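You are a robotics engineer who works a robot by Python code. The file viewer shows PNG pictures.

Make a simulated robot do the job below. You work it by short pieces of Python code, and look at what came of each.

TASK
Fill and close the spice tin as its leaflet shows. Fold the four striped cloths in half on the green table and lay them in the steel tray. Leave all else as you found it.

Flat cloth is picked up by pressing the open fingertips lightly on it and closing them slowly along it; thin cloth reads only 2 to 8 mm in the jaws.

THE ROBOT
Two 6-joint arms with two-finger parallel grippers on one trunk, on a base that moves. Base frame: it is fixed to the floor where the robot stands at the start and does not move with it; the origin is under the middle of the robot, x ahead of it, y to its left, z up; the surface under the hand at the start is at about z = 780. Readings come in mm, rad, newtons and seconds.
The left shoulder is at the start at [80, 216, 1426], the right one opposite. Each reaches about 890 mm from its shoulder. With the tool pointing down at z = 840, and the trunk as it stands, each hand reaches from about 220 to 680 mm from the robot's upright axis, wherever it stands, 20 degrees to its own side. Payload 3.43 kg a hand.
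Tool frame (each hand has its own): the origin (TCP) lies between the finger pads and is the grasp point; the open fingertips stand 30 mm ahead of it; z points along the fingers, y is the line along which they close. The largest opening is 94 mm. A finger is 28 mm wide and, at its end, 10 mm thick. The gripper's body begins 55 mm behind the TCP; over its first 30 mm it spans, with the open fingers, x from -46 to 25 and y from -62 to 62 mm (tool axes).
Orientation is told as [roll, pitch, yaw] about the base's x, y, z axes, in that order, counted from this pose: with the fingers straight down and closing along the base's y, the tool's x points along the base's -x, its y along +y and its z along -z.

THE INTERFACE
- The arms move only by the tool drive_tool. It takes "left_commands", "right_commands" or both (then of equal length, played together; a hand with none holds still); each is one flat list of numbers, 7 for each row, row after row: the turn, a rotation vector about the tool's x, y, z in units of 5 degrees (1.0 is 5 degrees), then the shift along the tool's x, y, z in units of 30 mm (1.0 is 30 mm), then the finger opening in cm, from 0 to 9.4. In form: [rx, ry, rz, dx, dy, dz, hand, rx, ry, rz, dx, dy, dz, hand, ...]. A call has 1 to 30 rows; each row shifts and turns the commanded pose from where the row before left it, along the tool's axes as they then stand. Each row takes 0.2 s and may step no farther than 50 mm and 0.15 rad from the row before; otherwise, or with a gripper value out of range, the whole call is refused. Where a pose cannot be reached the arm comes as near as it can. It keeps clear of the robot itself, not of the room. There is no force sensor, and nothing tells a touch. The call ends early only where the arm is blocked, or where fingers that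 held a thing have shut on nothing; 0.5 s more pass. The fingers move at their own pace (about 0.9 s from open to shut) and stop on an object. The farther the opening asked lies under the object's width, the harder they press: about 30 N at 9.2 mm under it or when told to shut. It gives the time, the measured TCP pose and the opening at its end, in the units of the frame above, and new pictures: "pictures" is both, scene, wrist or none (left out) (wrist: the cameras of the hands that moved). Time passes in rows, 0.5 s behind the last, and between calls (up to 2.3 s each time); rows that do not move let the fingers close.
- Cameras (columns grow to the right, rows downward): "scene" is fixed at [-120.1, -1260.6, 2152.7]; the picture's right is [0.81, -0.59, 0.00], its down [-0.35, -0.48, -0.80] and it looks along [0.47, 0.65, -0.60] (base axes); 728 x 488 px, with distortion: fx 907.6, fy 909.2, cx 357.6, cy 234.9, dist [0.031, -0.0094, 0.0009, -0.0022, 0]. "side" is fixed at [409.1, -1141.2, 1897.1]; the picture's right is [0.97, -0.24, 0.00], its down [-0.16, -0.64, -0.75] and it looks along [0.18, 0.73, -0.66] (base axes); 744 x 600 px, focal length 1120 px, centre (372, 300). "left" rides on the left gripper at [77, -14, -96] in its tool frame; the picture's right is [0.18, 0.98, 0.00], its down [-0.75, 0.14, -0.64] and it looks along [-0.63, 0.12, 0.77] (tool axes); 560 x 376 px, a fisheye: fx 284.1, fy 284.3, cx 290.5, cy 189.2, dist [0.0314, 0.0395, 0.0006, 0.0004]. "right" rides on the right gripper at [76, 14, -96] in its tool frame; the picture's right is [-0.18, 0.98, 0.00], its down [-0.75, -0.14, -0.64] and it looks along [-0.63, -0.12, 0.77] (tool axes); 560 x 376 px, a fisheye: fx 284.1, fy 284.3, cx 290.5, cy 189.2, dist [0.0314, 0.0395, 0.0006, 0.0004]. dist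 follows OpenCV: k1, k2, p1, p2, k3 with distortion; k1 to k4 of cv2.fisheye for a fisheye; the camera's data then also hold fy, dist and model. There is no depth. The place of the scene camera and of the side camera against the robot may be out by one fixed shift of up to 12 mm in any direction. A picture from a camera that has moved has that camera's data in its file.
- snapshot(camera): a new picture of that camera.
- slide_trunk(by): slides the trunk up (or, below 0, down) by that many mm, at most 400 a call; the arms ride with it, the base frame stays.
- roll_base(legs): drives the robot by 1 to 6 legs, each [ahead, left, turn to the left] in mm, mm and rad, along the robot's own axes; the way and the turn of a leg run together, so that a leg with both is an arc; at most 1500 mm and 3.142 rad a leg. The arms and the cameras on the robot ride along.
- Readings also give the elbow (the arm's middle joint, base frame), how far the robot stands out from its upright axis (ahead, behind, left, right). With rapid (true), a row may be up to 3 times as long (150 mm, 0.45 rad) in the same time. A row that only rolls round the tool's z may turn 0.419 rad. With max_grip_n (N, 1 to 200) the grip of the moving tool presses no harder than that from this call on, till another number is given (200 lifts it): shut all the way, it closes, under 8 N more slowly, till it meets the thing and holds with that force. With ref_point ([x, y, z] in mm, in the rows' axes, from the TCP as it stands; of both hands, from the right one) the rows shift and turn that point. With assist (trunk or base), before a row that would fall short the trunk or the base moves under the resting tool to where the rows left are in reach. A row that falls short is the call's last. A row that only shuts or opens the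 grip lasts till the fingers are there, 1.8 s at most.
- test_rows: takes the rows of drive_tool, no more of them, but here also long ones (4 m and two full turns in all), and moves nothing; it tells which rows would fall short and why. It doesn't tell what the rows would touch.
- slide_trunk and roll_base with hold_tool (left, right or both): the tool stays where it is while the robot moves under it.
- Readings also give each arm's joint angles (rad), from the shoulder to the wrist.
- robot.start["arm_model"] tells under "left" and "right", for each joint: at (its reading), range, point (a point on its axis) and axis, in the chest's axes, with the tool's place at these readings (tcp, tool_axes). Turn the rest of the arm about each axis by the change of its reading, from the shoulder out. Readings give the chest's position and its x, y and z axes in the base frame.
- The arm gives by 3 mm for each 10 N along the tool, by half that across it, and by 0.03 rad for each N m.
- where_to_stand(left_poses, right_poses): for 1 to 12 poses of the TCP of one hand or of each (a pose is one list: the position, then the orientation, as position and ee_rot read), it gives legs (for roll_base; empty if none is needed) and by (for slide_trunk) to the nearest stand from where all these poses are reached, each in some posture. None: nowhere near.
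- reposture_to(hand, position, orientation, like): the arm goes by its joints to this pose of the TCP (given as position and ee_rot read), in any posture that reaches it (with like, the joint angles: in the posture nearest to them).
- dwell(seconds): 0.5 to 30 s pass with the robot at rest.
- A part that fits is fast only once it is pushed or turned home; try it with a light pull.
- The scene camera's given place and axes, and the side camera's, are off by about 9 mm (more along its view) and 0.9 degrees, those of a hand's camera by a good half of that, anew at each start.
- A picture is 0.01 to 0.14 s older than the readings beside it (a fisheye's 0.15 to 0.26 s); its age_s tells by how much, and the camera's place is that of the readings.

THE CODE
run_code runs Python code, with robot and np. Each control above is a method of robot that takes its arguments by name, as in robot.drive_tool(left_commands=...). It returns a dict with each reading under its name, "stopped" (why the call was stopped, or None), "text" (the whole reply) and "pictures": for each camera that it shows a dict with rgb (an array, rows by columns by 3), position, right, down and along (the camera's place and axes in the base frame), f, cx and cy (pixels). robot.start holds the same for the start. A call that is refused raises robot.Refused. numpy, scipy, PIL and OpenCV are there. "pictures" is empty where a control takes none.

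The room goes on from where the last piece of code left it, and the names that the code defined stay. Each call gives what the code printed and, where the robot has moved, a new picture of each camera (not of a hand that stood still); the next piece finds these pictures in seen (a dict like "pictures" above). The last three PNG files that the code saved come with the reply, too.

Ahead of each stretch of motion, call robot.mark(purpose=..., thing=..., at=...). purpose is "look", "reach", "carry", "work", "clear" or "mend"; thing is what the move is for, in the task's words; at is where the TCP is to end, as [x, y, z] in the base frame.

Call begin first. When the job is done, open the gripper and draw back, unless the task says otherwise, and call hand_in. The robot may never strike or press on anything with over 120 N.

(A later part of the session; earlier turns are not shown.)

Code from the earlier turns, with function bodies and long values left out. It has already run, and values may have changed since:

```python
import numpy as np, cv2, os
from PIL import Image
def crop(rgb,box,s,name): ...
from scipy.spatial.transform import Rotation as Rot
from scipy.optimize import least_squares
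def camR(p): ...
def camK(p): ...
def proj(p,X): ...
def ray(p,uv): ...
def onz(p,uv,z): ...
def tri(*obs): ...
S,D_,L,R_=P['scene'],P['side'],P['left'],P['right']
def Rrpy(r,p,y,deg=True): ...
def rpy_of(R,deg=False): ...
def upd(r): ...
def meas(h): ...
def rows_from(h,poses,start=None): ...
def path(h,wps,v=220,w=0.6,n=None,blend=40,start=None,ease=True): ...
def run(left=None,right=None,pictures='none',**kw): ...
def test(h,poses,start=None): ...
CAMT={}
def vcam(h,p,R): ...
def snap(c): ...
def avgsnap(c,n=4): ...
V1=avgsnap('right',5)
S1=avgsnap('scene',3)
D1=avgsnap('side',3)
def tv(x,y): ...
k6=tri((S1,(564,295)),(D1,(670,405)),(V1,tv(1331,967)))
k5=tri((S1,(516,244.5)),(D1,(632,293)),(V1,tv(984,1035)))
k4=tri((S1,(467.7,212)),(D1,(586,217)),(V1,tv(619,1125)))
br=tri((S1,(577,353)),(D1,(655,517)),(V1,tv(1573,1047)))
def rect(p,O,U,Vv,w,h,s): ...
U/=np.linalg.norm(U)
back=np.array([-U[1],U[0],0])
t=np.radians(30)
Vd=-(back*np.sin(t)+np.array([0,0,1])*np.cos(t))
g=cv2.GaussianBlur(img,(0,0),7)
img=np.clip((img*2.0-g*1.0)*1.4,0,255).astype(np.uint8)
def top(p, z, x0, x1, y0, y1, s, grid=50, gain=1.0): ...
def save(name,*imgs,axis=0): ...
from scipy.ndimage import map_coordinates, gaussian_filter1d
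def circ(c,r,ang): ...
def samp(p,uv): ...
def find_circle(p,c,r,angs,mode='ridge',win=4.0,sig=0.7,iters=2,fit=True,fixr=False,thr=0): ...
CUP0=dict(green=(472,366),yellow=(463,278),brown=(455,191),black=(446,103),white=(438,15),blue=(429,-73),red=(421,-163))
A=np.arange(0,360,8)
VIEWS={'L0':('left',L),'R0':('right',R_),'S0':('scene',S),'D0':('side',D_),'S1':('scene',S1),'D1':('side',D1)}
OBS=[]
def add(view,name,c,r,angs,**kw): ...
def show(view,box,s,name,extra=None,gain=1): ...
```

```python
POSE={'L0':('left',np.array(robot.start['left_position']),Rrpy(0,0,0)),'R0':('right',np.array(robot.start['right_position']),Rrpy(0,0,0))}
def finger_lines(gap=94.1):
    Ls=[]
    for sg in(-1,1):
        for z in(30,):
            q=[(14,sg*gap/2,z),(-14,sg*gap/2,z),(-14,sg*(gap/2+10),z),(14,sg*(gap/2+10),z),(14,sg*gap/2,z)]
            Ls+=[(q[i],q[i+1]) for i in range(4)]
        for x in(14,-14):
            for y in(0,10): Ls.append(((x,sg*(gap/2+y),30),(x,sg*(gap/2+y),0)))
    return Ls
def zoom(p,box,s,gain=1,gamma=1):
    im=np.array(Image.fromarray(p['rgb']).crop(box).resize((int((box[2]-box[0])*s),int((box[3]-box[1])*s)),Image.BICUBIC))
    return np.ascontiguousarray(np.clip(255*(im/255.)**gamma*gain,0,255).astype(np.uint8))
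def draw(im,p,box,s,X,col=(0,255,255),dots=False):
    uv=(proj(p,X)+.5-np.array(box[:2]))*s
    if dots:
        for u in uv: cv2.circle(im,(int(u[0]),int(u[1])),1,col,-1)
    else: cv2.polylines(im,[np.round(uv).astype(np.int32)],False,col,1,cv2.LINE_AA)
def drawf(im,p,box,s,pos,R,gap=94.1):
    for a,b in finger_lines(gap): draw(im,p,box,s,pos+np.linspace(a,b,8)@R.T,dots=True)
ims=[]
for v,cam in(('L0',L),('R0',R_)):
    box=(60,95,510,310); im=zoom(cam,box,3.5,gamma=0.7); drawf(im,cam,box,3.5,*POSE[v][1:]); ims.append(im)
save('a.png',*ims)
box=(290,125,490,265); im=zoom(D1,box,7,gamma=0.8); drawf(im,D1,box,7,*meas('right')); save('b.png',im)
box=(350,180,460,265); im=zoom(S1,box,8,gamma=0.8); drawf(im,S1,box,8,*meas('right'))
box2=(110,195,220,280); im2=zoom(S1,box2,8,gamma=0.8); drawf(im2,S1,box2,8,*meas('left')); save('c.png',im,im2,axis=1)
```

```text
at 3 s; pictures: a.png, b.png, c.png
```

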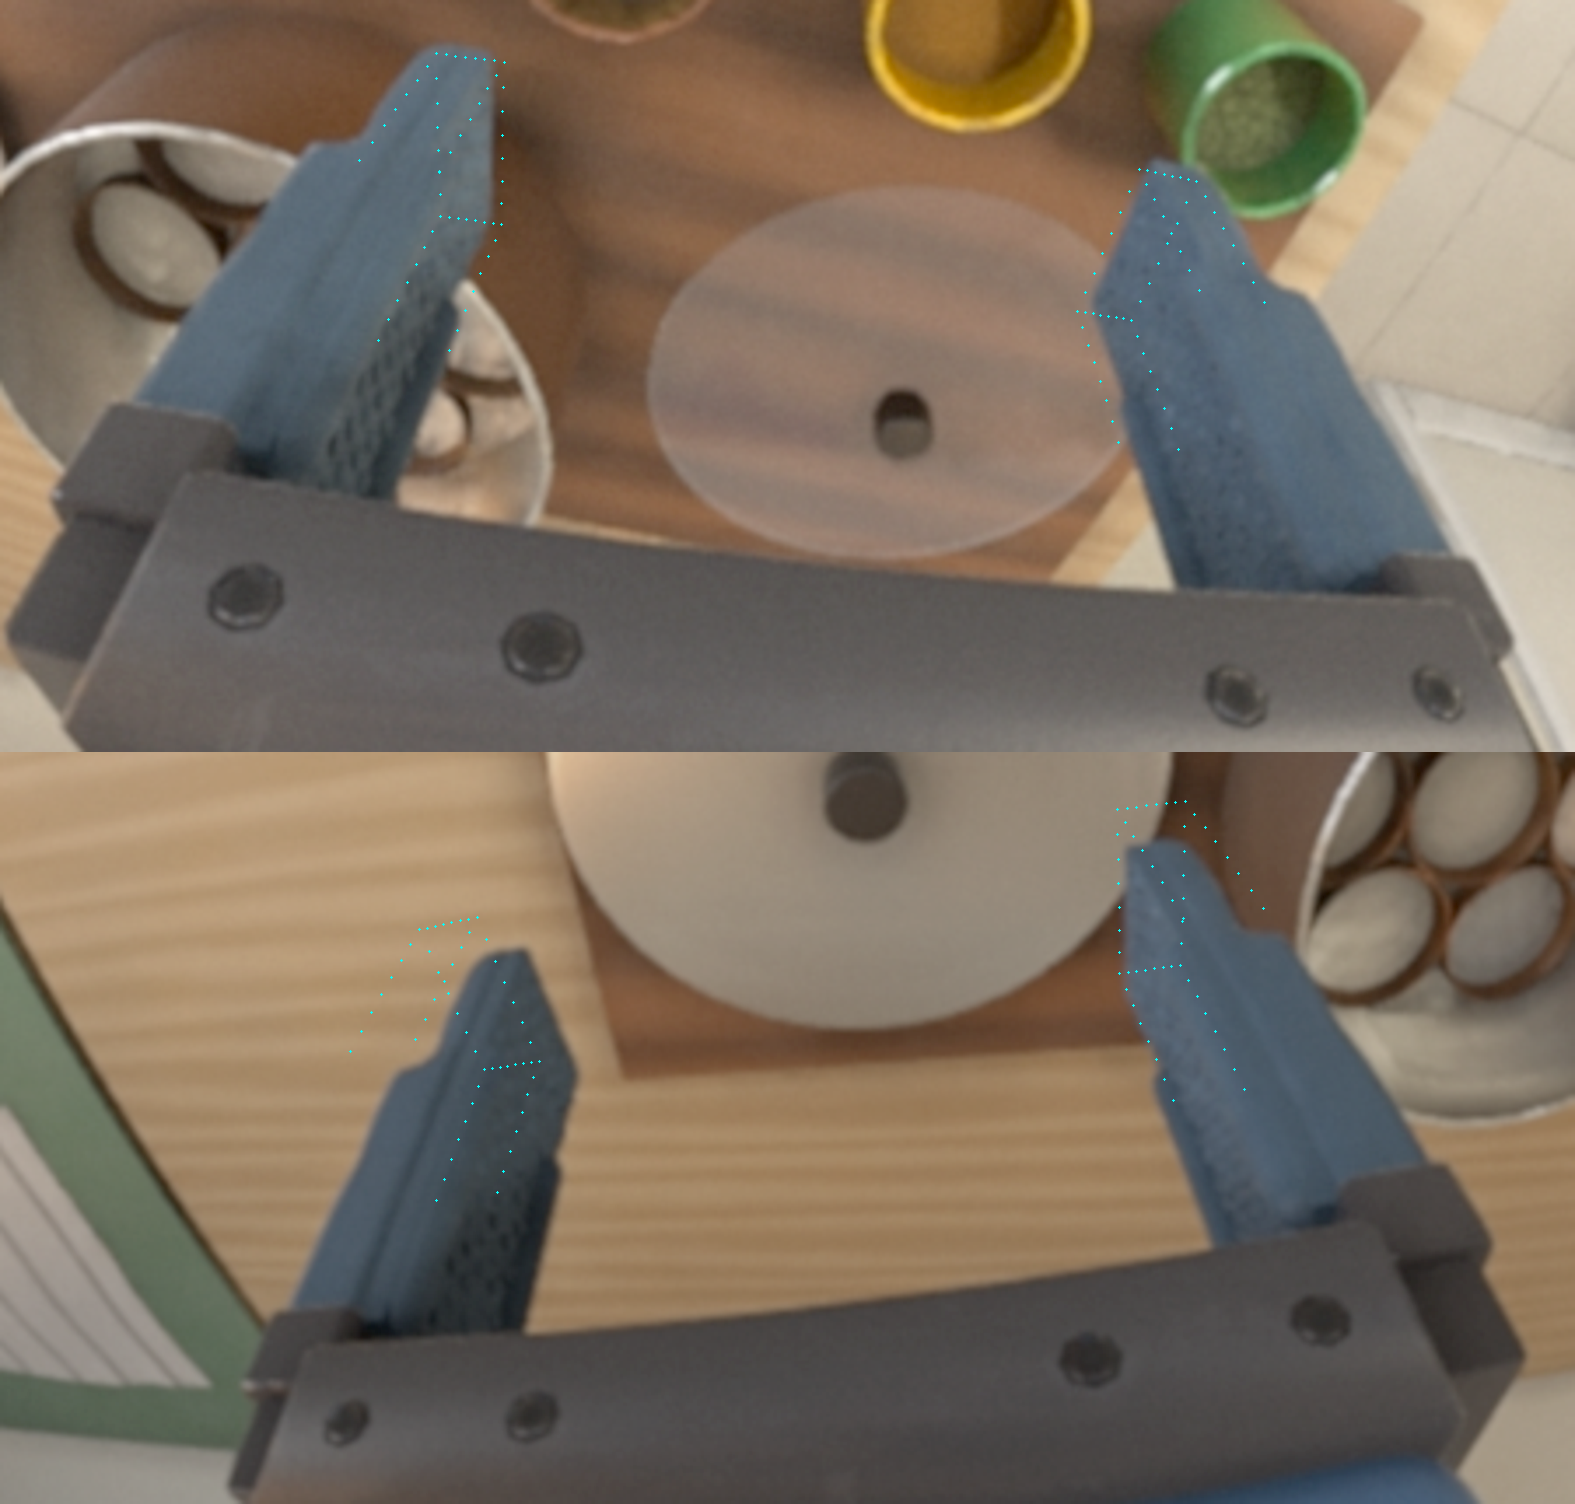

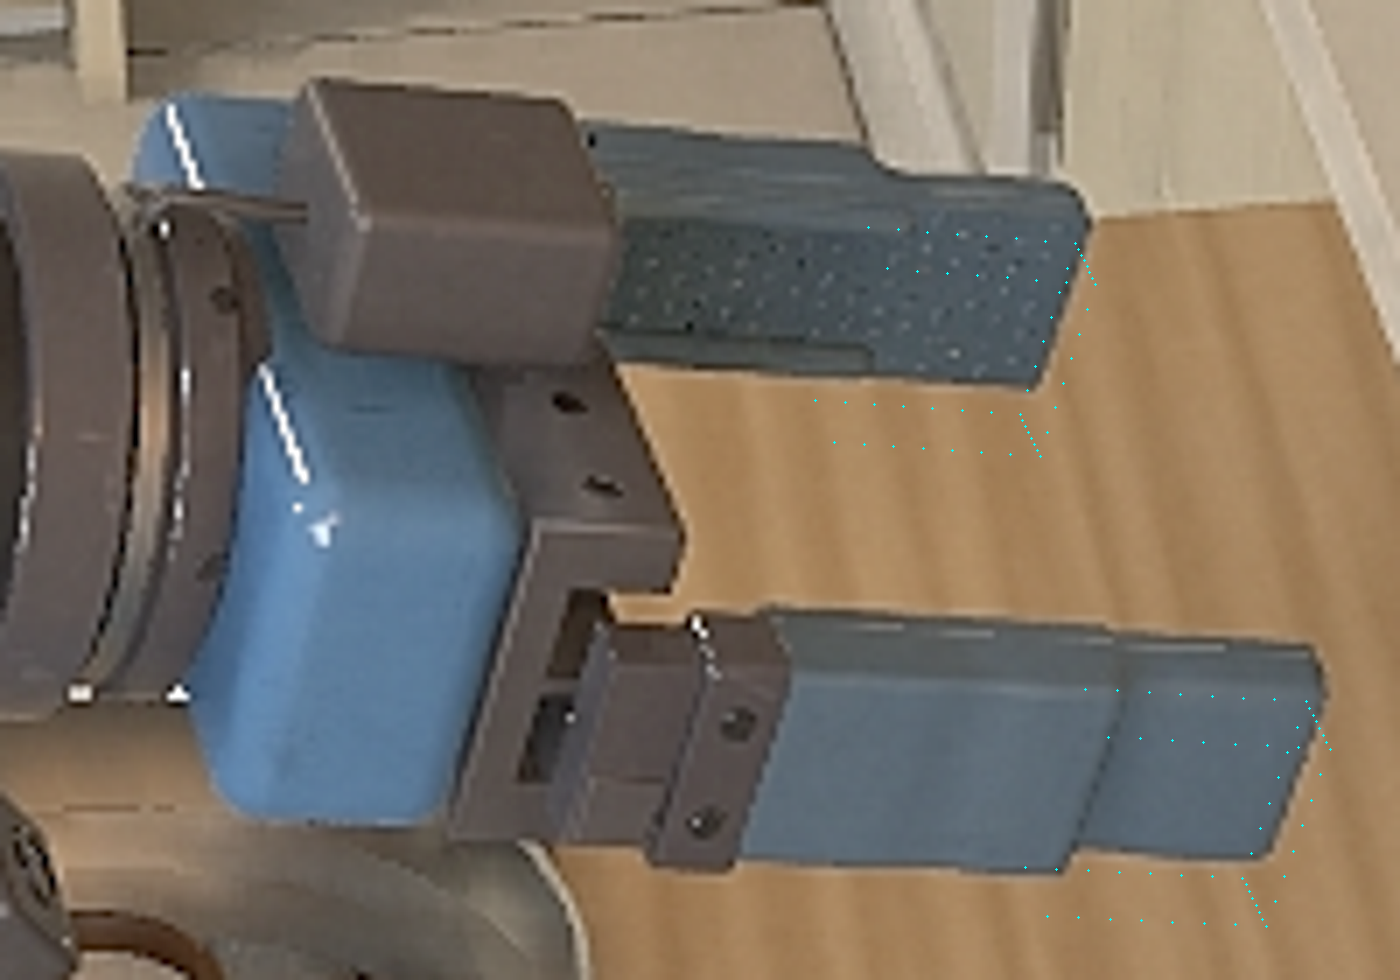

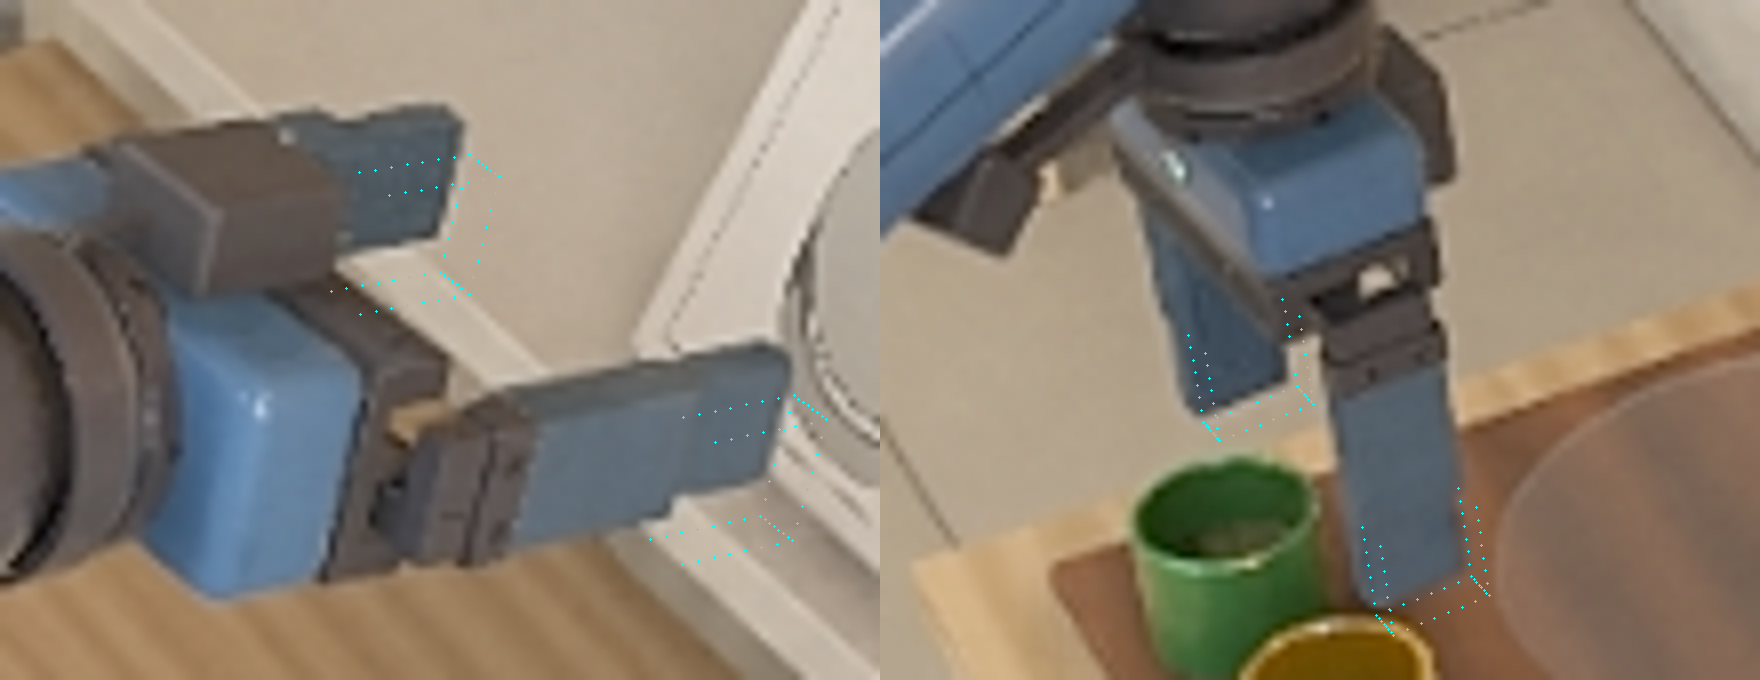

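```python
# views: name -> (cam, picture); tool pose for hand cams is derived from the picture's told pose
def toolpose(cam,p):
    R=camR(p).T@CAMT[cam][1]; return p['position']-R@CAMT[cam][0],R
VIEWS['V1']=('right',V1)
def corr(cam,p,e):
    q=dict(p); M=camR(p)
    q['position']=p['position']+M.T@e[:3]; M2=Rot.from_rotvec(np.radians(e[3:6])).as_matrix()@M
    q['right'],q['down'],q['along']=M2; return q
def zz(box,s,x,y): return (box[0]+x/s-.5,box[1]+y/s-.5)
TP=[] # (view, toolpose, point or key, uv, sigma)
bx=(60,95); tpL=toolpose('left',L); tpR=toolpose('right',R_)
h=47.05
for pt,(x,y) in zip([(14,-h,30),(-14,-h,30),(14,-h-10,30),(14,h,30),(-14,h,30),(14,h+10,30),'s1-','s2-','s2+','s1+','b-','b+'],[(493,52),(490,222),(428,43),(1153,157),(1093,303),(1208,168),(245,597),(541,647),(1236,695),(1438,692),(187,475),(1458,602)]):
    TP.append(('L0',tpL,pt,zz(bx,3.5,x,y),0.5 if isinstance(pt,str) and pt[0]=='s' else 1.2))
for pt,(x,y) in zip([(14,-h,30),(-14,-h,30),(14,-h-10,30),(14,h,30),(-14,h,30),(14,h+10,30),'s1-','s2-','s2+','s1+','b-','b+'],[(526,947),(578,1078),(478,956),(1125,847),(1126,1000),(1184,837),(346,1422),(531,1415),(1091,1359),(1321,1320),(311,1347),(1378,1224)]):
    TP.append(('R0',tpR,pt,zz(bx,3.5,x,y-752),0.5 if isinstance(pt,str) and pt[0]=='s' else 1.2))
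tpV=toolpose('right',V1)
for pt,(x,y) in zip([(-14,-h-10,30),(14,-h-10,30),(-14,-h,30),(-14,h,30),(14,h,30),(-14,h+10,30)],[(1329,688),(1269,860),(1310,644),(1094,222),(1038,391),(1074,180)]): TP.append(('D1',tpV,pt,zz((290,125),7,x,y),0.9))
for pt,(x,y) in zip([(-14,-h-10,30),(14,-h-10,30),(-14,-h,30),(-14,h,30),(14,h,30),(-14,h+10,30)],[(793,365),(765,482),(765,340),(466,122),(440,237),(442,101)]): TP.append(('S1',tpV,pt,zz((350,180),8,x,y),0.8))
for pt,(x,y) in zip([(14,-h-10,30),(-14,-h-10,30),(14,h,30),(-14,h,30)],[(1374,609),(1465,570),(1200,417),(1289,380)]): TP.append(('S1',tpL,pt,zz((110,195),8,x-880,y),0.8))
for pt,(x,y) in zip([(14,-h-10,30),(-14,-h-10,30),(14,h,30),(-14,h,30)],[(803,624),(853,603),(684,504),(732,485)]): TP.append(('S0',tpR,pt,zz((100,190),4,x,y),0.8))
for pt,(x,y) in zip([(14,-h-10,30),(-14,-h-10,30)],[(466,736),(553,727)]): TP.append(('D0',tpR,pt,zz((140,150),3.5,x,y),0.8))
WP=[('S1','k6',(563.7,294.6)),('D1','k6',(669.7,404.7)),('V1','k6',tv(1331,967)),('S1','k5',(516,244)),('D1','k5',(632,293)),('V1','k5',tv(984,1035)),('S1','br',(576.5,353.5)),('D1','br',(655,517)),('V1','br',tv(1573,1047))]
PAR={c:np.zeros(6) for c in('scene','side','left','right')}
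for k,v in CUP0.items(): PAR[k]=np.array(v,float)
PAR.update(cup=np.array([841.,25.5]),tin=np.array([600,90,868,99.]),lid=np.array([570,-135,805,101.]),clear=np.array([620,300,795,95.]),scr=np.array([25,50,25,-62.]),body=np.array([25,62,-55.]),k6=k6[0],k5=k5[0],br=br[0],tip=np.zeros(3))
def circle_of(name,Q):
    if name in CUP0: return np.r_[Q[name],Q['cup'][0]],Q['cup'][1]
    if name[:4] in('rtop','rbot'):
        g=Q['rings']; i=int(name[4]); a=np.radians(g[3]+60*i); c=g[:2]+(0 if i==6 else g[2])*np.array([np.cos(a),np.sin(a)])
        return (np.r_[c,Q['ringz'][0]],Q['ringz'][2]) if name[:4]=='rtop' else (np.r_[c,Q['ringz'][1]],Q['ringz'][2])
    return Q[name][:3],Q[name][3]
def tpoint(pt,Q):
    if not isinstance(pt,str): return np.array(pt,float)-np.array([np.sign(pt[0])*Q['tip'][0],0,Q['tip'][2]])
    sg=1 if pt[-1]=='+' else -1
    if pt[0]=='s': return np.array([Q['scr'][0],sg*Q['scr'][int(pt[1])],Q['scr'][3]])
    return Q['body']*[1,sg,1]
def CV(view,Q=None):
    Q=Q or PAR; cam,p=VIEWS[view]; q=corr(cam,p,Q[cam])
    if 'e'+view in Q: q=corr(cam,q,Q['e'+view])
    return q
def BA(verbose=True):
    for v in VIEWS:
        if VIEWS[v][0] in('left','right') and any(o[0]==v for o in OBS+WP): PAR.setdefault('e'+v,np.zeros(6))
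    keys=list(PAR); sz=np.cumsum([0]+[len(PAR[k]) for k in keys])
    def un(x): return {k:x[sz[i]:sz[i+1]] for i,k in enumerate(keys)}
    rays={i:ray(VIEWS[v][1],uv)@camR(VIEWS[v][1]).T for i,(v,n,uv) in enumerate(OBS)}
    def res(x,det=False):
        Q=un(x); C={v:CV(v,Q) for v in VIEWS}; M={v:camR(C[v]) for v in C}; out=[]
        for i,(v,n,uv) in enumerate(OBS):
            c,r=circle_of(n,Q); Dd=rays[i]@M[v]; X=C[v]['position']+Dd*((c[2]-C[v]['position'][2])/Dd[:,2])[:,None]
            d=np.hypot(X[:,0]-c[0],X[:,1]-c[1])-r
            if det: print(v,n,'%.2f %.2f'%(d.mean(),d.std()),end=' | ')
            out.append(d/(0.35 if VIEWS[v][0] in('left','right') else 0.6)/np.sqrt(max(1,len(d)/5)))
        for v,(tp,tR),pt,uv,sg in TP:
            cc=corr(VIEWS[v][0],VIEWS[v][1],Q[VIEWS[v][0]])
            d=proj(cc,tp+tR@tpoint(pt,Q))[0]-uv; out.append(d/sg)
            if det: print(v,d,end=' ')
        for v,n,uv in WP:
            d=proj(C[v],Q[n])[0]-uv; out.append(d/1.0)
            if det: print(v,n,d,end=' ')
        for c in('scene','side'): out.append(Q[c]/[9,9,12,.6,.6,.6])
        for c in('left','right'): out.append(Q[c]/[3,3,4,.35,.35,.35])
        for k in Q:
            if k[0]=='e' and k[1:] in VIEWS: out.append(Q[k]/[.5,.5,.5,.06,.06,.06])
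        out.append(Q['tip']/0.7); out.append((Q['body']-[25,62,-55])/[2,4,4])
        return np.concatenate(out)
    s=least_squares(res,np.concatenate([PAR[k] for k in keys]),loss='soft_l1',f_scale=2)
    PAR.update(un(s.x)); sd=un(np.sqrt(np.diag(np.linalg.pinv(s.jac.T@s.jac))))
    if verbose: res(s.x,True); print()
    for k in keys:
        if not(k[0]=='e' and k[1:] in VIEWS): print(k,np.round(PAR[k],2).tolist(),'+-',np.round(sd[k],1).tolist())
BA()
```

```text
L0 green 0.09 0.30 | L0 yellow -0.06 0.21 | L0 brown 0.02 0.22 | L0 black 0.05 0.45 | L0 white -0.15 0.16 | S1 green 0.80 0.90 | S1 yellow -0.04 0.62 | S1 brown 0.18 0.73 | S0 white -0.21 0.60 | S0 blue -0.13 0.49 | S0 red -0.01 0.26 | D1 black -0.10 0.42 | D1 white -0.00 0.40 | D1 blue -0.19 0.48 | D1 red -0.10 0.24 | L0 tin 0.08 0.23 | R0 tin 0.06 0.20 | D1 tin -0.12 0.32 | S1 tin -0.30 0.41 | R0 lid 0.00 0.21 | S1 lid 0.03 0.47 | D1 lid -0.15 0.27 | L0 lid 0.04 0.24 | L0 clear 0.09 0.29 | S1 clear -0.28 0.50 | L0 [ 0.6 -0.2] L0 [ 1.1 -0.8] L0 [-0.8  0.1] L0 [-0.5  0.3] L0 [-1.3  0.5] L0 [0.6 0.8] L0 [ 0.1 -0.1] L0 [ 0.  -0.2] L0 [-0.   0.1] L0 [-0.   0.2] L0 [-0.5 -0.6] L0 [-0.   0.5] R0 [ 1.1 -0.5] R0 [ 1.8 -0.4] R0 [-1.   0.1] R0 [-0.4  0.1] R0 [-0.3 -1.3] R0 [0.6 0.7] R0 [-0.1 -0. ] R0 [-0.   0.1] R0 [0. 0.] R0 [ 0.  -0.1] R0 [-0.4  0.6] R0 [-0.9 -0.3] D1 [0.4 0.1] D1 [-0.3  0.8] D1 [-0.4 -0.5] D1 [-0.1 -0.1] D1 [-0.2  0.4] D1 [-0.2  0. ] S1 [ 0.7 -0.4] S1 [0.2 0. ] S1 [ 0.1 -0.3] S1 [0.4 0.2] S1 [0.1 0.5] S1 [-0.4  0.1] S1 [-0.2 -0.1] S1 [ 0.2 -0.2] S1 [-0.5 -0. ] S1 [-0.1 -0.1] S0 [-0.2  0.4] S0 [-0.4 -0.5] S0 [-0.1  0.6] S0 [-0.  -0.4] D0 [1.3 0.2] D0 [-0.3 -1.1] S1 k6 [-0.1 -0.3] D1 k6 [ 0.2 -0.3] V1 k6 [-0.6 -0.3] S1 k5 [0.2 0.1] D1 k5 [-0.  -0.6] V1 k5 [-0.4 -0.4] S1 br [-0.2  0.1] D1 br [-0.1  0.3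] V1 br [0.4 0.2] 
scene [1.86, 6.18, 0.77, 0.17, -0.13, -0.7] +- [2.9, 2.7, 3.4, 0.1, 0.1, 0.1]
side [-5.71, 3.27, 7.89, 0.25, -0.33, -0.02] +- [1.9, 1.7, 2.8, 0.1, 0.1, 0.1]
left [-0.86, 0.93, 5.03, -0.14, -0.14, -0.46] +- [0.3, 0.5, 0.6, 0.1, 0.1, 0.1]
right [-3.98, -1.89, -12.26, -0.19, 0.3, -0.09] +- [0.3, 0.5, 0.7, 0.1, 0.1, 0.1]
green [478.09, 370.06] +- [0.6, 0.8]
yellow [468.92, 280.38] +- [0.6, 0.6]
brown [459.74, 190.77] +- [0.5, 0.5]
black [450.63, 101.11] +- [0.5, 0.5]
white [441.33, 11.46] +- [0.5, 0.5]
blue [432.07, -77.61] +- [0.6, 0.5]
red [423.04, -166.74] +- [0.6, 0.6]
cup [831.87, 25.94] +- [0.9, 0.1]
tin [609.47, 84.98, 859.39, 98.78] +- [0.6, 0.5, 0.9, 0.2]
lid [570.06, -136.85, 797.09, 101.17] +- [0.6, 0.5, 0.9, 0.2]
clear [632.89, 303.63, 790.44, 95.26] +- [1.2, 0.9, 1.5, 0.5]
scr [23.93, 39.17, 21.51, -63.32] +- [0.9, 0.6, 0.3, 0.8]
body [22.18, 47.82, -53.91] +- [1.1, 0.9, 1.0]
k6 [821.18, -547.14, 1171.28] +- [1.3, 1.1, 1.2]
k5 [841.35, -414.76, 1184.75] +- [1.4, 1.0, 1.2]
br [785.02, -618.55, 1113.62] +- [1.2, 1.1, 1.3]
tip [0.11, -0.0, 0.04] +- [0.2, 0.7, 0.6]
at 3 s; pictures: none, as the robot has not moved
```

```python
save('a.png',top(CV('R0'),802,500,720,-25,195,4,grid=20,gain=1.8),top(CV('D1'),802,500,720,-25,195,4,grid=20,gain=1.4),axis=1)
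save('b.png',top(CV('R0'),791,500,720,-25,195,4,grid=20,gain=1.8),top(CV('D1'),791,500,720,-25,195,4,grid=20,gain=1.4),axis=1)
p=CV('D1'); box=(160,300,420,500); im=zoom(p,box,5.5)
for k in('white','blue','red'):
    draw(im,p,box,5.5,circ(np.r_[PAR[k],831.9],27.3,range(0,360,10)),dots=True); draw(im,p,box,5.5,circ(np.r_[PAR[k],788],27.3,range(180,360,10)),dots=True)
for z in (805,827): draw(im,p,box,5.5,circ(np.r_[PAR['lid'][:2],z],12,range(0,360,20)),dots=True)
draw(im,p,box,5.5,circ(np.r_[PAR['tin'][:2],788],100,range(180,360,4)),dots=True)
save('c.png',im)
print(tri((CV('S0'),zz((100,190),4,596,1048)),(CV('D0'),zz((140,150),3.5,114,1196))))
print(tri((CV('S0'),zz((100,190),4,1146,799)),(CV('D0'),zz((140,150),3.5,969,1103)),(CV('R0'),zz((200,0),4,151,752))))
print(tri((CV('S1'),zz((120,220),5,57,230)),(CV('L0'),zz((0,0),3.3,1541,328))))
print('table corner',tri((CV('S0'),zz((100,190),4,56,301)),(CV('L0'),zz((0,0),2.5,1243,210)),(CV('D0'),zz((140,150),3.5,35,99))))
```

```text
(array([ 378.7, -223.4,  789.1]), [array([-0.1, -0.2]), array([0. , 0.3])])
(array([ 684.5, -253.2,  787.3]), [array([-0.3,  0.1]), array([-0.2,  0.6]), array([0.3, 0.8])])
(array([444.5, 431.5, 787.6]), [array([-0.4,  0. ]), array([-0.5,  0.5])])
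table corner (array([415.9, 467.6, 780.6]), [array([-0.1,  0.1]), array([-0.1, -0.3]), array([ 0.2, -0.3])])
at 3 s; pictures: a.png, b.png, c.png
```

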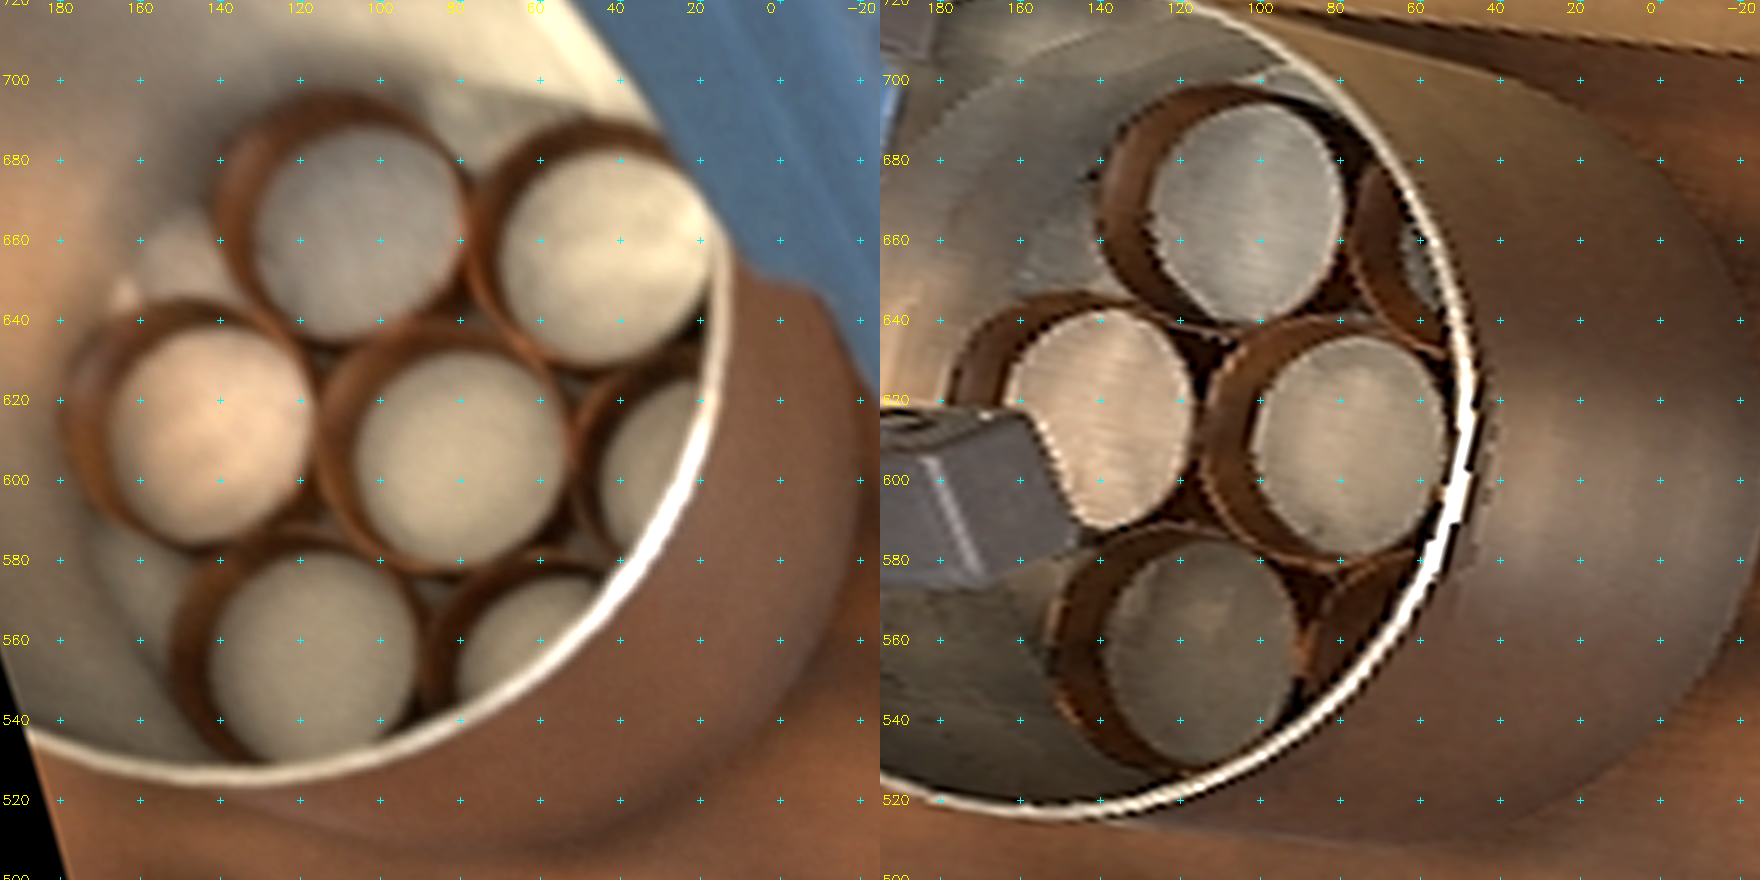

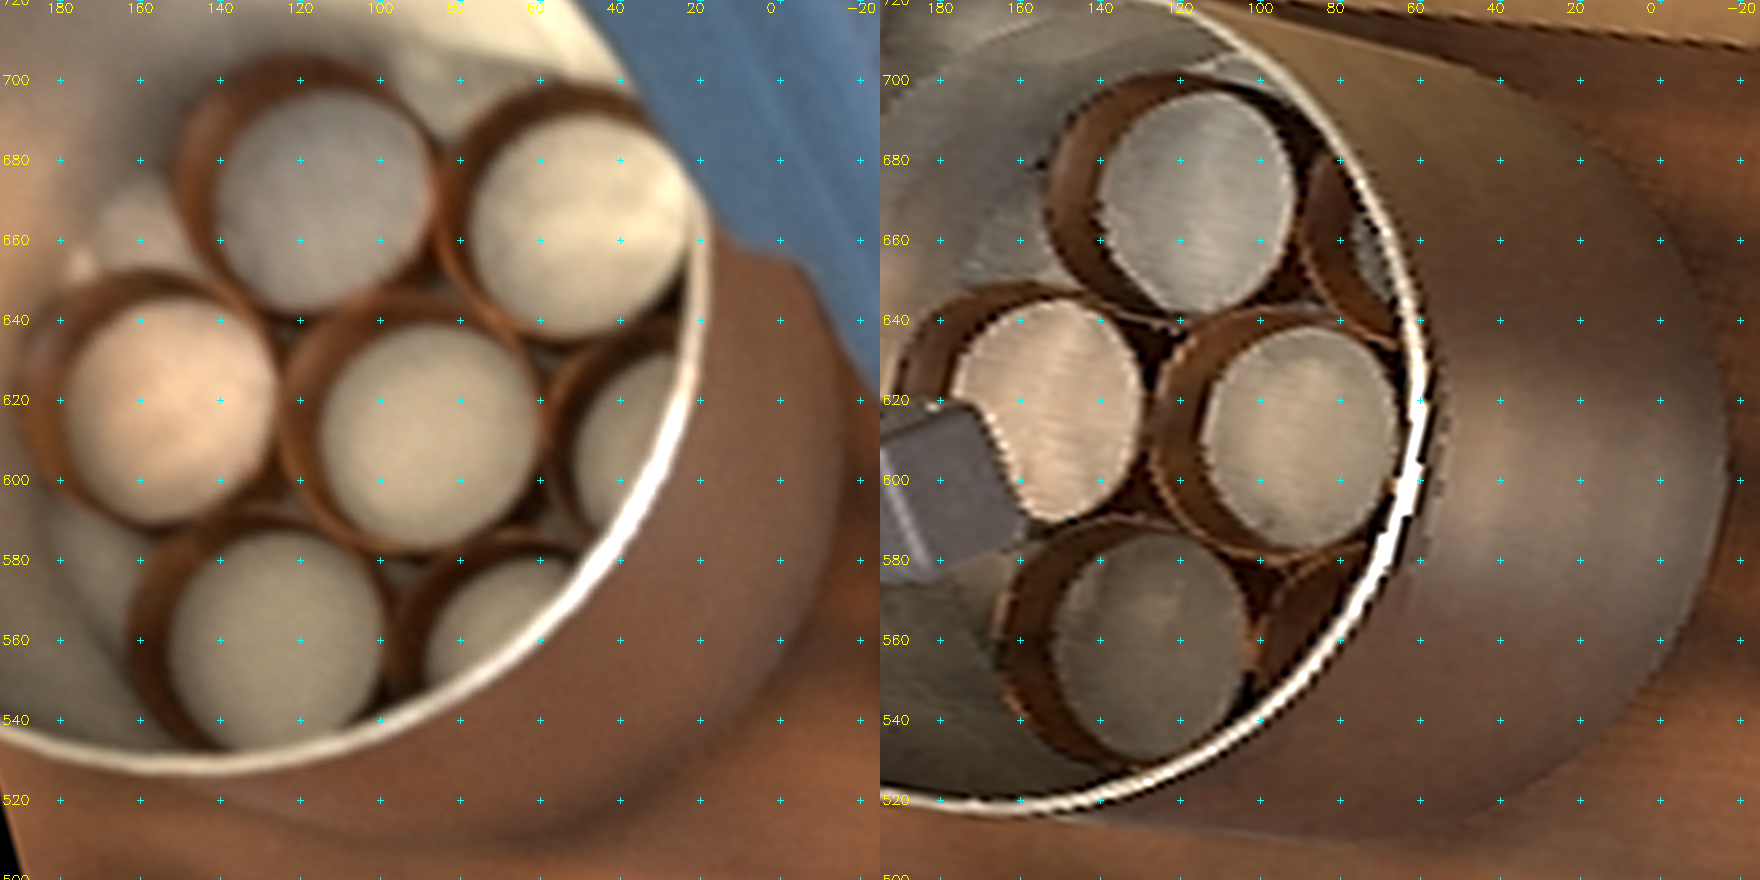

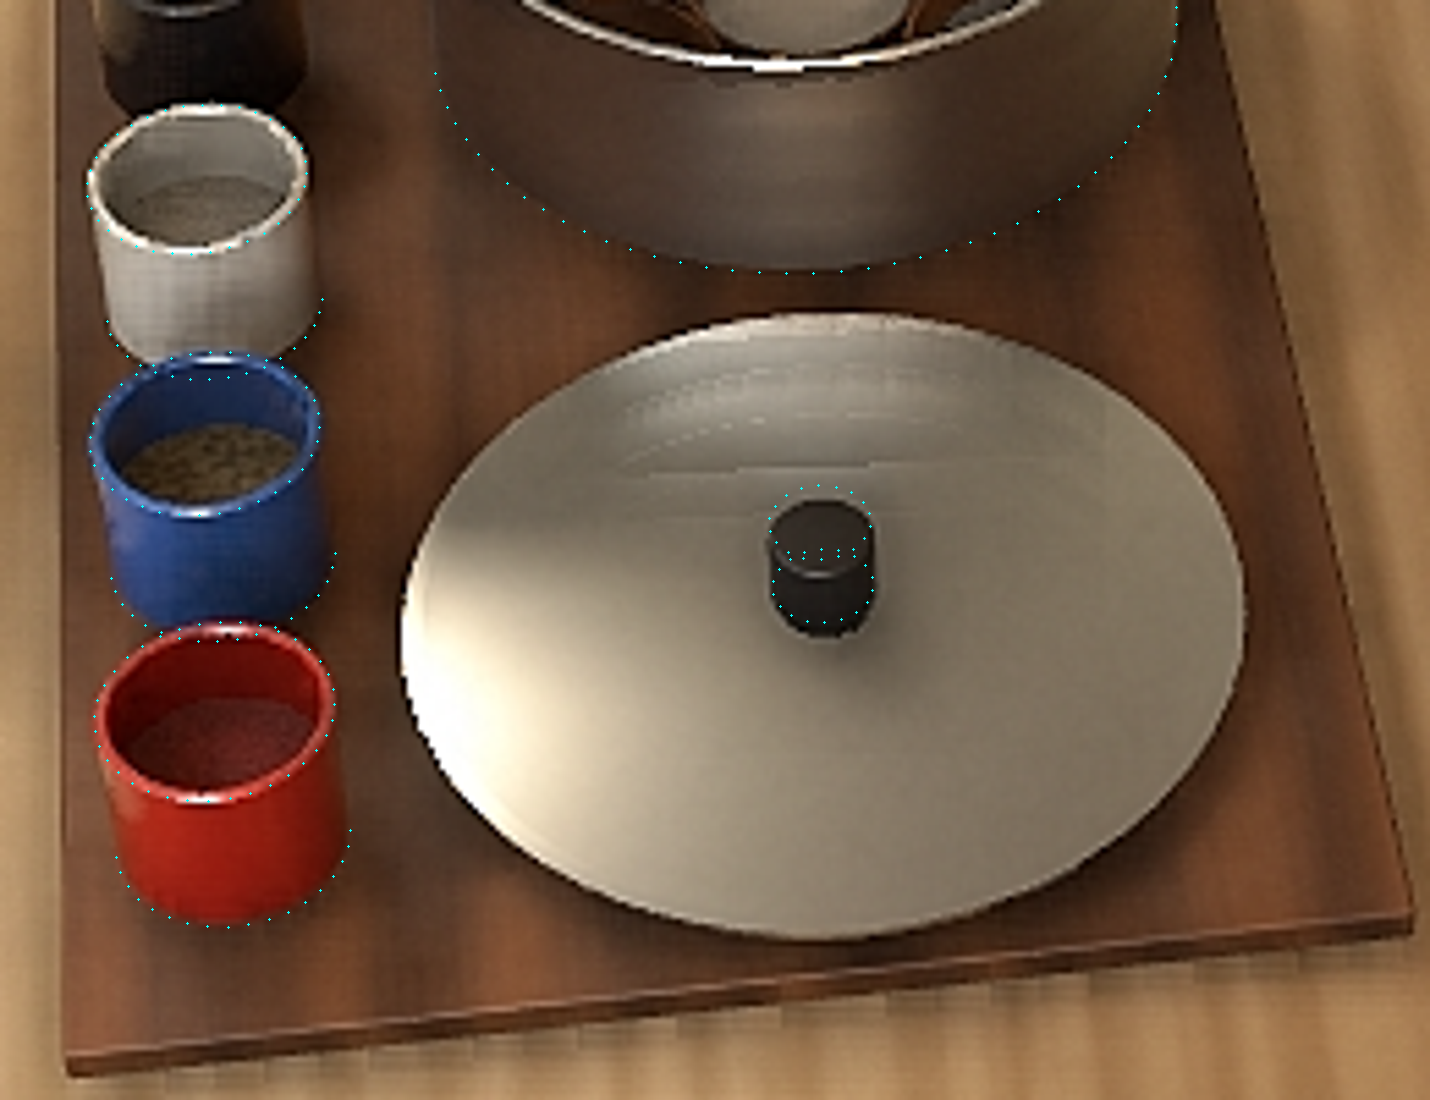

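```python
PAR['rings']=np.array([609.5,85,62.5,84.2]); PAR['ringz']=np.array([801.,791.,28.5])
OBS[:]=[o for o in OBS if o[1][0:4] not in('rtop','rbot')]
def addc(view,name,angs,**kw):
    c,r=circle_of(name,PAR); o=find_circle(CV(view),c,r,angs,**kw)
    if o is None: print(view,name,'none'); return
    print(view,name,o['c']-c,'r %.1f rms %.2f n %d'%(o['r'],o['rms'],o['n'])); OBS.append((view,name,o['uv'])); return o
# ring index: 0 left(+y), 1 near-left, 2 near-right, 3 right, 4 far-right, 5 far-left, 6 middle
def viewang(view,name):
    c,r=circle_of(name,PAR); d=c-CV(view)['position']; return np.degrees(np.arctan2(d[1],d[0]))
for v,idx in(('R0',(0,1,4,5,6)),('D1',(1,5,6))):
    for i in idx:
        a=viewang(v,'rbot%d'%i)
        addc(v,'rbot%d'%i,a+np.arange(-65,66,8),mode='fall',win=3,fixr=True)
        if i not in(1,4): addc(v,'rtop%d'%i,a+180+np.arange(-65,66,8),mode='fall',win=3,fixr=True)
BA(False)
ims=[]
for v,box,s in(('R0',(420,35,560,175),6),('D1',(235,215,375,355),6)):
    p=CV(v); im=zoom(p,box,s,gain=1.6)
    for i in range(7):
        draw(im,p,box,s,circ(*circle_of('rtop%d'%i,PAR),range(0,360,12)),dots=True); draw(im,p,box,s,circ(*circle_of('rbot%d'%i,PAR),range(0,360,12)),col=(255,0,0),dots=True)
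    ims.append(im)
save('a.png',*ims,axis=1)
```

```text
R0 rbot0 [0.8 2.5 0. ] r 28.5 rms 0.31 n 17
R0 rtop0 [-1.5 -0.6  0. ] r 28.5 rms 0.55 n 17
R0 rbot1 [-1.   2.4  0. ] r 28.5 rms 0.22 n 17
R0 rbot4 [2.  0.2 0. ] r 28.5 rms 0.17 n 17
R0 rbot5 [1.8 1.7 0. ] r 28.5 rms 0.25 n 17
R0 rtop5 [-0.7 -2.3  0. ] r 28.5 rms 0.38 n 11
R0 rbot6 [0.5 1.1 0. ] r 28.5 rms 0.18 n 17
R0 rtop6 [-1.4 -2.6  0. ] r 28.5 rms 0.41 n 14
D1 rbot1 [-0.8  1.7  0. ] r 28.5 rms 0.26 n 15
D1 rbot5 [2.4 1.1 0. ] r 28.5 rms 0.40 n 15
D1 rtop5 [ 1.1 -2.1  0. ] r 28.5 rms 0.45 n 16
D1 rbot6 [1.1 0.5 0. ] r 28.5 rms 0.25 n 14
D1 rtop6 [ 0.  -2.4  0. ] r 28.5 rms 0.46 n 13
scene [1.88, 6.35, 0.74, 0.16, -0.13, -0.69] +- [2.9, 2.6, 3.4, 0.1, 0.1, 0.1]
side [-4.73, 3.52, 8.14, 0.24, -0.29, -0.02] +- [1.8, 1.3, 2.7, 0.1, 0.1, 0.1]
left [-1.01, 0.72, 4.88, -0.11, -0.15, -0.44] +- [0.3, 0.5, 0.6, 0.1, 0.1, 0.1]
right [-3.7, -2.32, -12.54, -0.03, 0.42, -0.13] +- [0.3, 0.5, 0.7, 0.1, 0.1, 0.1]
green [477.95, 369.66] +- [0.7, 0.8]
yellow [468.81, 280.02] +- [0.6, 0.6]
brown [459.65, 190.46] +- [0.5, 0.5]
black [450.51, 100.85] +- [0.5, 0.5]
white [441.25, 11.21] +- [0.5, 0.5]
blue [431.97, -77.89] +- [0.5, 0.5]
red [422.98, -167.0] +- [0.6, 0.6]
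cup [832.17, 25.93] +- [0.8, 0.1]
tin [609.38, 84.7, 859.68, 98.71] +- [0.5, 0.5, 0.9, 0.2]
lid [570.08, -137.08, 797.41, 101.17] +- [0.5, 0.5, 0.9, 0.2]
clear [632.83, 303.33, 790.73, 95.28] +- [1.2, 0.9, 1.4, 0.5]
scr [23.58, 39.63, 21.77, -62.99] +- [0.9, 0.6, 0.3, 0.8]
body [21.92, 48.28, -53.57] +- [1.1, 0.9, 1.0]
k6 [821.14, -547.32, 1171.4] +- [1.2, 1.1, 1.2]
k5 [841.26, -414.98, 1185.0] +- [1.4, 1.0, 1.1]
br [785.07, -618.6, 1113.57] +- [1.2, 1.1, 1.3]
tip [0.09, 0.0, -0.05] +- [0.2, 0.7, 0.5]
rings [609.38, 83.94, 63.82, 84.18] +- [0.7, 0.9, 0.2, 0.1]
ringz [800.09, 792.1, 29.31] +- [1.3, 1.4, 0.3]
at 3 s; pictures: a.png
```

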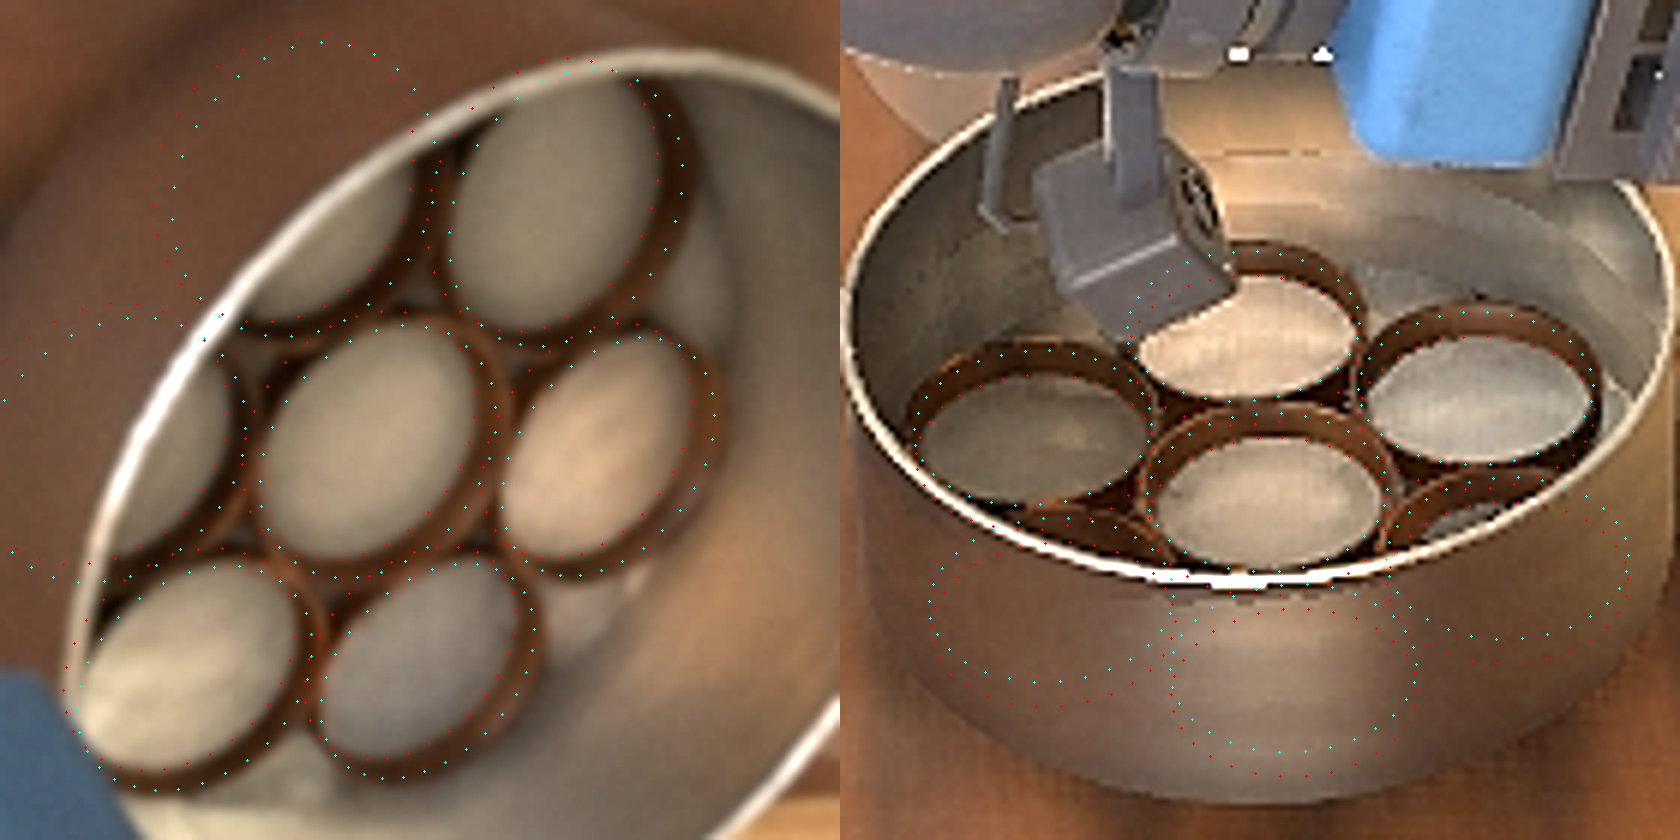

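```python
def onplane_tool(view,uv,axis,val):
    cam,p=VIEWS[view]; c=corr(cam,p,PAR[cam]); tp,tR=toolpose(cam,p)
    o=tR.T@(c['position']-tp); d=tR.T@ray(c,uv)[0]; return o+d*(val-o[axis])/d[axis]
for v,pts in(('L0',[(313,143),(365,137),(140,400),(428,43),(1305,295),(1262,270),(1449,552),(1208,168)]),('R0',[(1288,938-752),(1243,932-752),(1425,1163-752),(395,1080-752),(440,1058-752),(292,1311-752)])):
    for q in pts: print(v,q,onplane_tool(v,zz((60,95),3.5,*q),0,14),onplane_tool(v,zz((60,95),3.5,*q),0,15))
for cam,v in(('left','L0'),('right','R0')):
    c=corr(cam,VIEWS[v][1],PAR[cam]); tp,tR=toolpose(cam,VIEWS[v][1]); print(cam,tR.T@(c['position']-tp))
def ringc(i): return circle_of('rtop%d'%i,PAR)[0][:2]-PAR['rings'][:2]+PAR['tin'][:2]
RING=dict(blue=0,brown=1,yellow=2,red=3,green=4,black=5,white=6)
for k,i in RING.items(): print(k,PAR[k],ringc(i),84.2+60*i)
def ok(h,p,R):
    r=robot.test_rows(**{h+'_commands':rows_from(h,[(np.array(p,float),R,6)])}); return r['text'].replace('\n',' ')[:150]
for k,i in RING.items():
    for hnd in('left','right'):
        print(k,hnd,'pick',ok(hnd,[*PAR[k],846],Rrpy(0,0,0)),'| put',ok(hnd,[*ringc(i),849],Rrpy(0,0,0)),'| above',ok(hnd,[*ringc(i),935],Rrpy(0,0,0)))
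```

```text
L0 (313, 143) [ 14.  -61.6   1.2] [ 15.  -60.8  -0.4]
L0 (365, 137) [ 14.  -56.1   3.8] [ 15.  -55.4   2.2]
L0 (140, 400) [ 14.  -60.8 -41. ] [ 15.  -60.  -41.9]
L0 (428, 43) [ 14.  -56.9  30.2] [ 15.  -56.2  28.2]
L0 (1305, 295) [14.  60.5  0.6] [15.  59.2 -1. ]
L0 (1262, 270) [14.  55.4  4.6] [15.  54.2  3. ]
L0 (1449, 552) [ 14.   60.5 -41.1] [ 15.   59.2 -41.9]
L0 (1208, 168) [14.  56.9 30.8] [15.  55.7 28.7]
R0 (1288, 186) [14.  61.7  0.1] [15.  61.  -1.4]
R0 (1243, 180) [14.  56.4  2.8] [15.  55.8  1.3]
R0 (1425, 411) [ 14.   60.9 -41.3] [ 15.   60.2 -42.1]
R0 (395, 328) [ 14.  -60.9  -1. ] [ 15.  -59.8  -2.4]
R0 (440, 306) [ 14.  -54.6   2.5] [ 15.  -53.6   1. ]
R0 (292, 559) [ 14.  -60.7 -41.9] [ 15.  -59.6 -42.7]
left [ 73.2 -15.7 -92.6]
right [  86.2   13.1 -103.3]
blue [432.  -77.9] [615.9 148.2] 84.2
brown [459.6 190.5] [557.6 122.1] 144.2
yellow [468.8 280. ] [551.2  58.6] 204.2
red [ 423. -167.] [602.9  21.2] 264.2
green [478.  369.7] [661.1  47.3] 324.2
black [450.5 100.8] [667.6 110.8] 384.2
white [441.3  11.2] [609.4  84.7] 444.2
blue left pick every row is in reach | put every row is in reach | above every row is in reach
blue right pick every row is in reach | put right hand would fall short: row 1 (row 1: the arm is stretched; short by 68.0 mm and 0.122 rad; the last pose is in reach with the trunk moved by -15 | above right hand would fall short: row 1 (row 1: the arm is stretched; short by 25.0 mm and 0.052 rad; the last pose is in reach with the trunk moved by -10
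brown left pick every row is in reach | put every row is in reach | above every row is in reach
brown right pick right hand would fall short: row 1 (row 1: the arm would meet the other arm; short by 73.0 mm and 0.14 rad; no clear posture reaches the last pose fro | put right hand would fall short: row 1 (row 1: the arm is stretched; short by 9.0 mm and 0.017 rad; the last pose is in reach with the trunk moved by -150 | above every row is in reach
yellow left pick every row is in reach | put every row is in reach | above every row is in reach
yellow right pick right hand would fall short: row 1 (row 1: the arm would meet the other arm; short by 162.0 mm and 0.262 rad; no clear posture reaches the last pose f | put every row is in reach | above every row is in reach
red left pick every row is in reach | put every row is in reach | above every row is in reach
red right pick every row is in reach | put every row is in reach | above every row is in reach
green left pick every row is in reach | put left hand would fall short: row 1 (row 1: the arm is stretched; short by 28.0 mm and 0.0 rad; the last pose is in reach with the trunk moved by -50.0  | above every row is in reach
green right pick right hand would fall short: row 1 (row 1: the arm would meet the other arm; short by 256.0 mm and 0.384 rad; no clear posture reaches the last pose f | put right hand would fall short: row 1 (row 1: the arm is stretched; short by 56.0 mm and 0.122 rad; the last pose is in reach with the trunk moved by -15 | above right hand would fall short: row 1 (row 1: the arm is stretched; short by 15.0 mm and 0.035 rad; the last pose is in reach with the trunk moved by -50
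black left pick every row is in reach | put left hand would fall short: row 1 (row 1: the arm is stretched; short by 20.0 mm and 0.0 rad; the last pose is in reach with the trunk moved by -50.0  | above every row is in reach
black right pick every row is in reach | put right hand would fall short: row 1 (row 1: the arm is stretched; short by 87.0 mm and 0.175 rad; the last pose is in reach with the trunk moved by -25 | above right hand would fall short: row 1 (row 1: the arm is stretched; short by 48.0 mm and 0.105 rad; the last pose is in reach with the trunk moved by -15
white left pick every row is in reach | put every row is in reach | above every row is in reach
white right pick every row is in reach | put right hand would fall short: row 1 (row 1: the arm is stretched; short by 32.0 mm and 0.07 rad; the last pose is in reach with the trunk moved by -200 | above every row is in reach
at 3 s; pictures: scene, side
```

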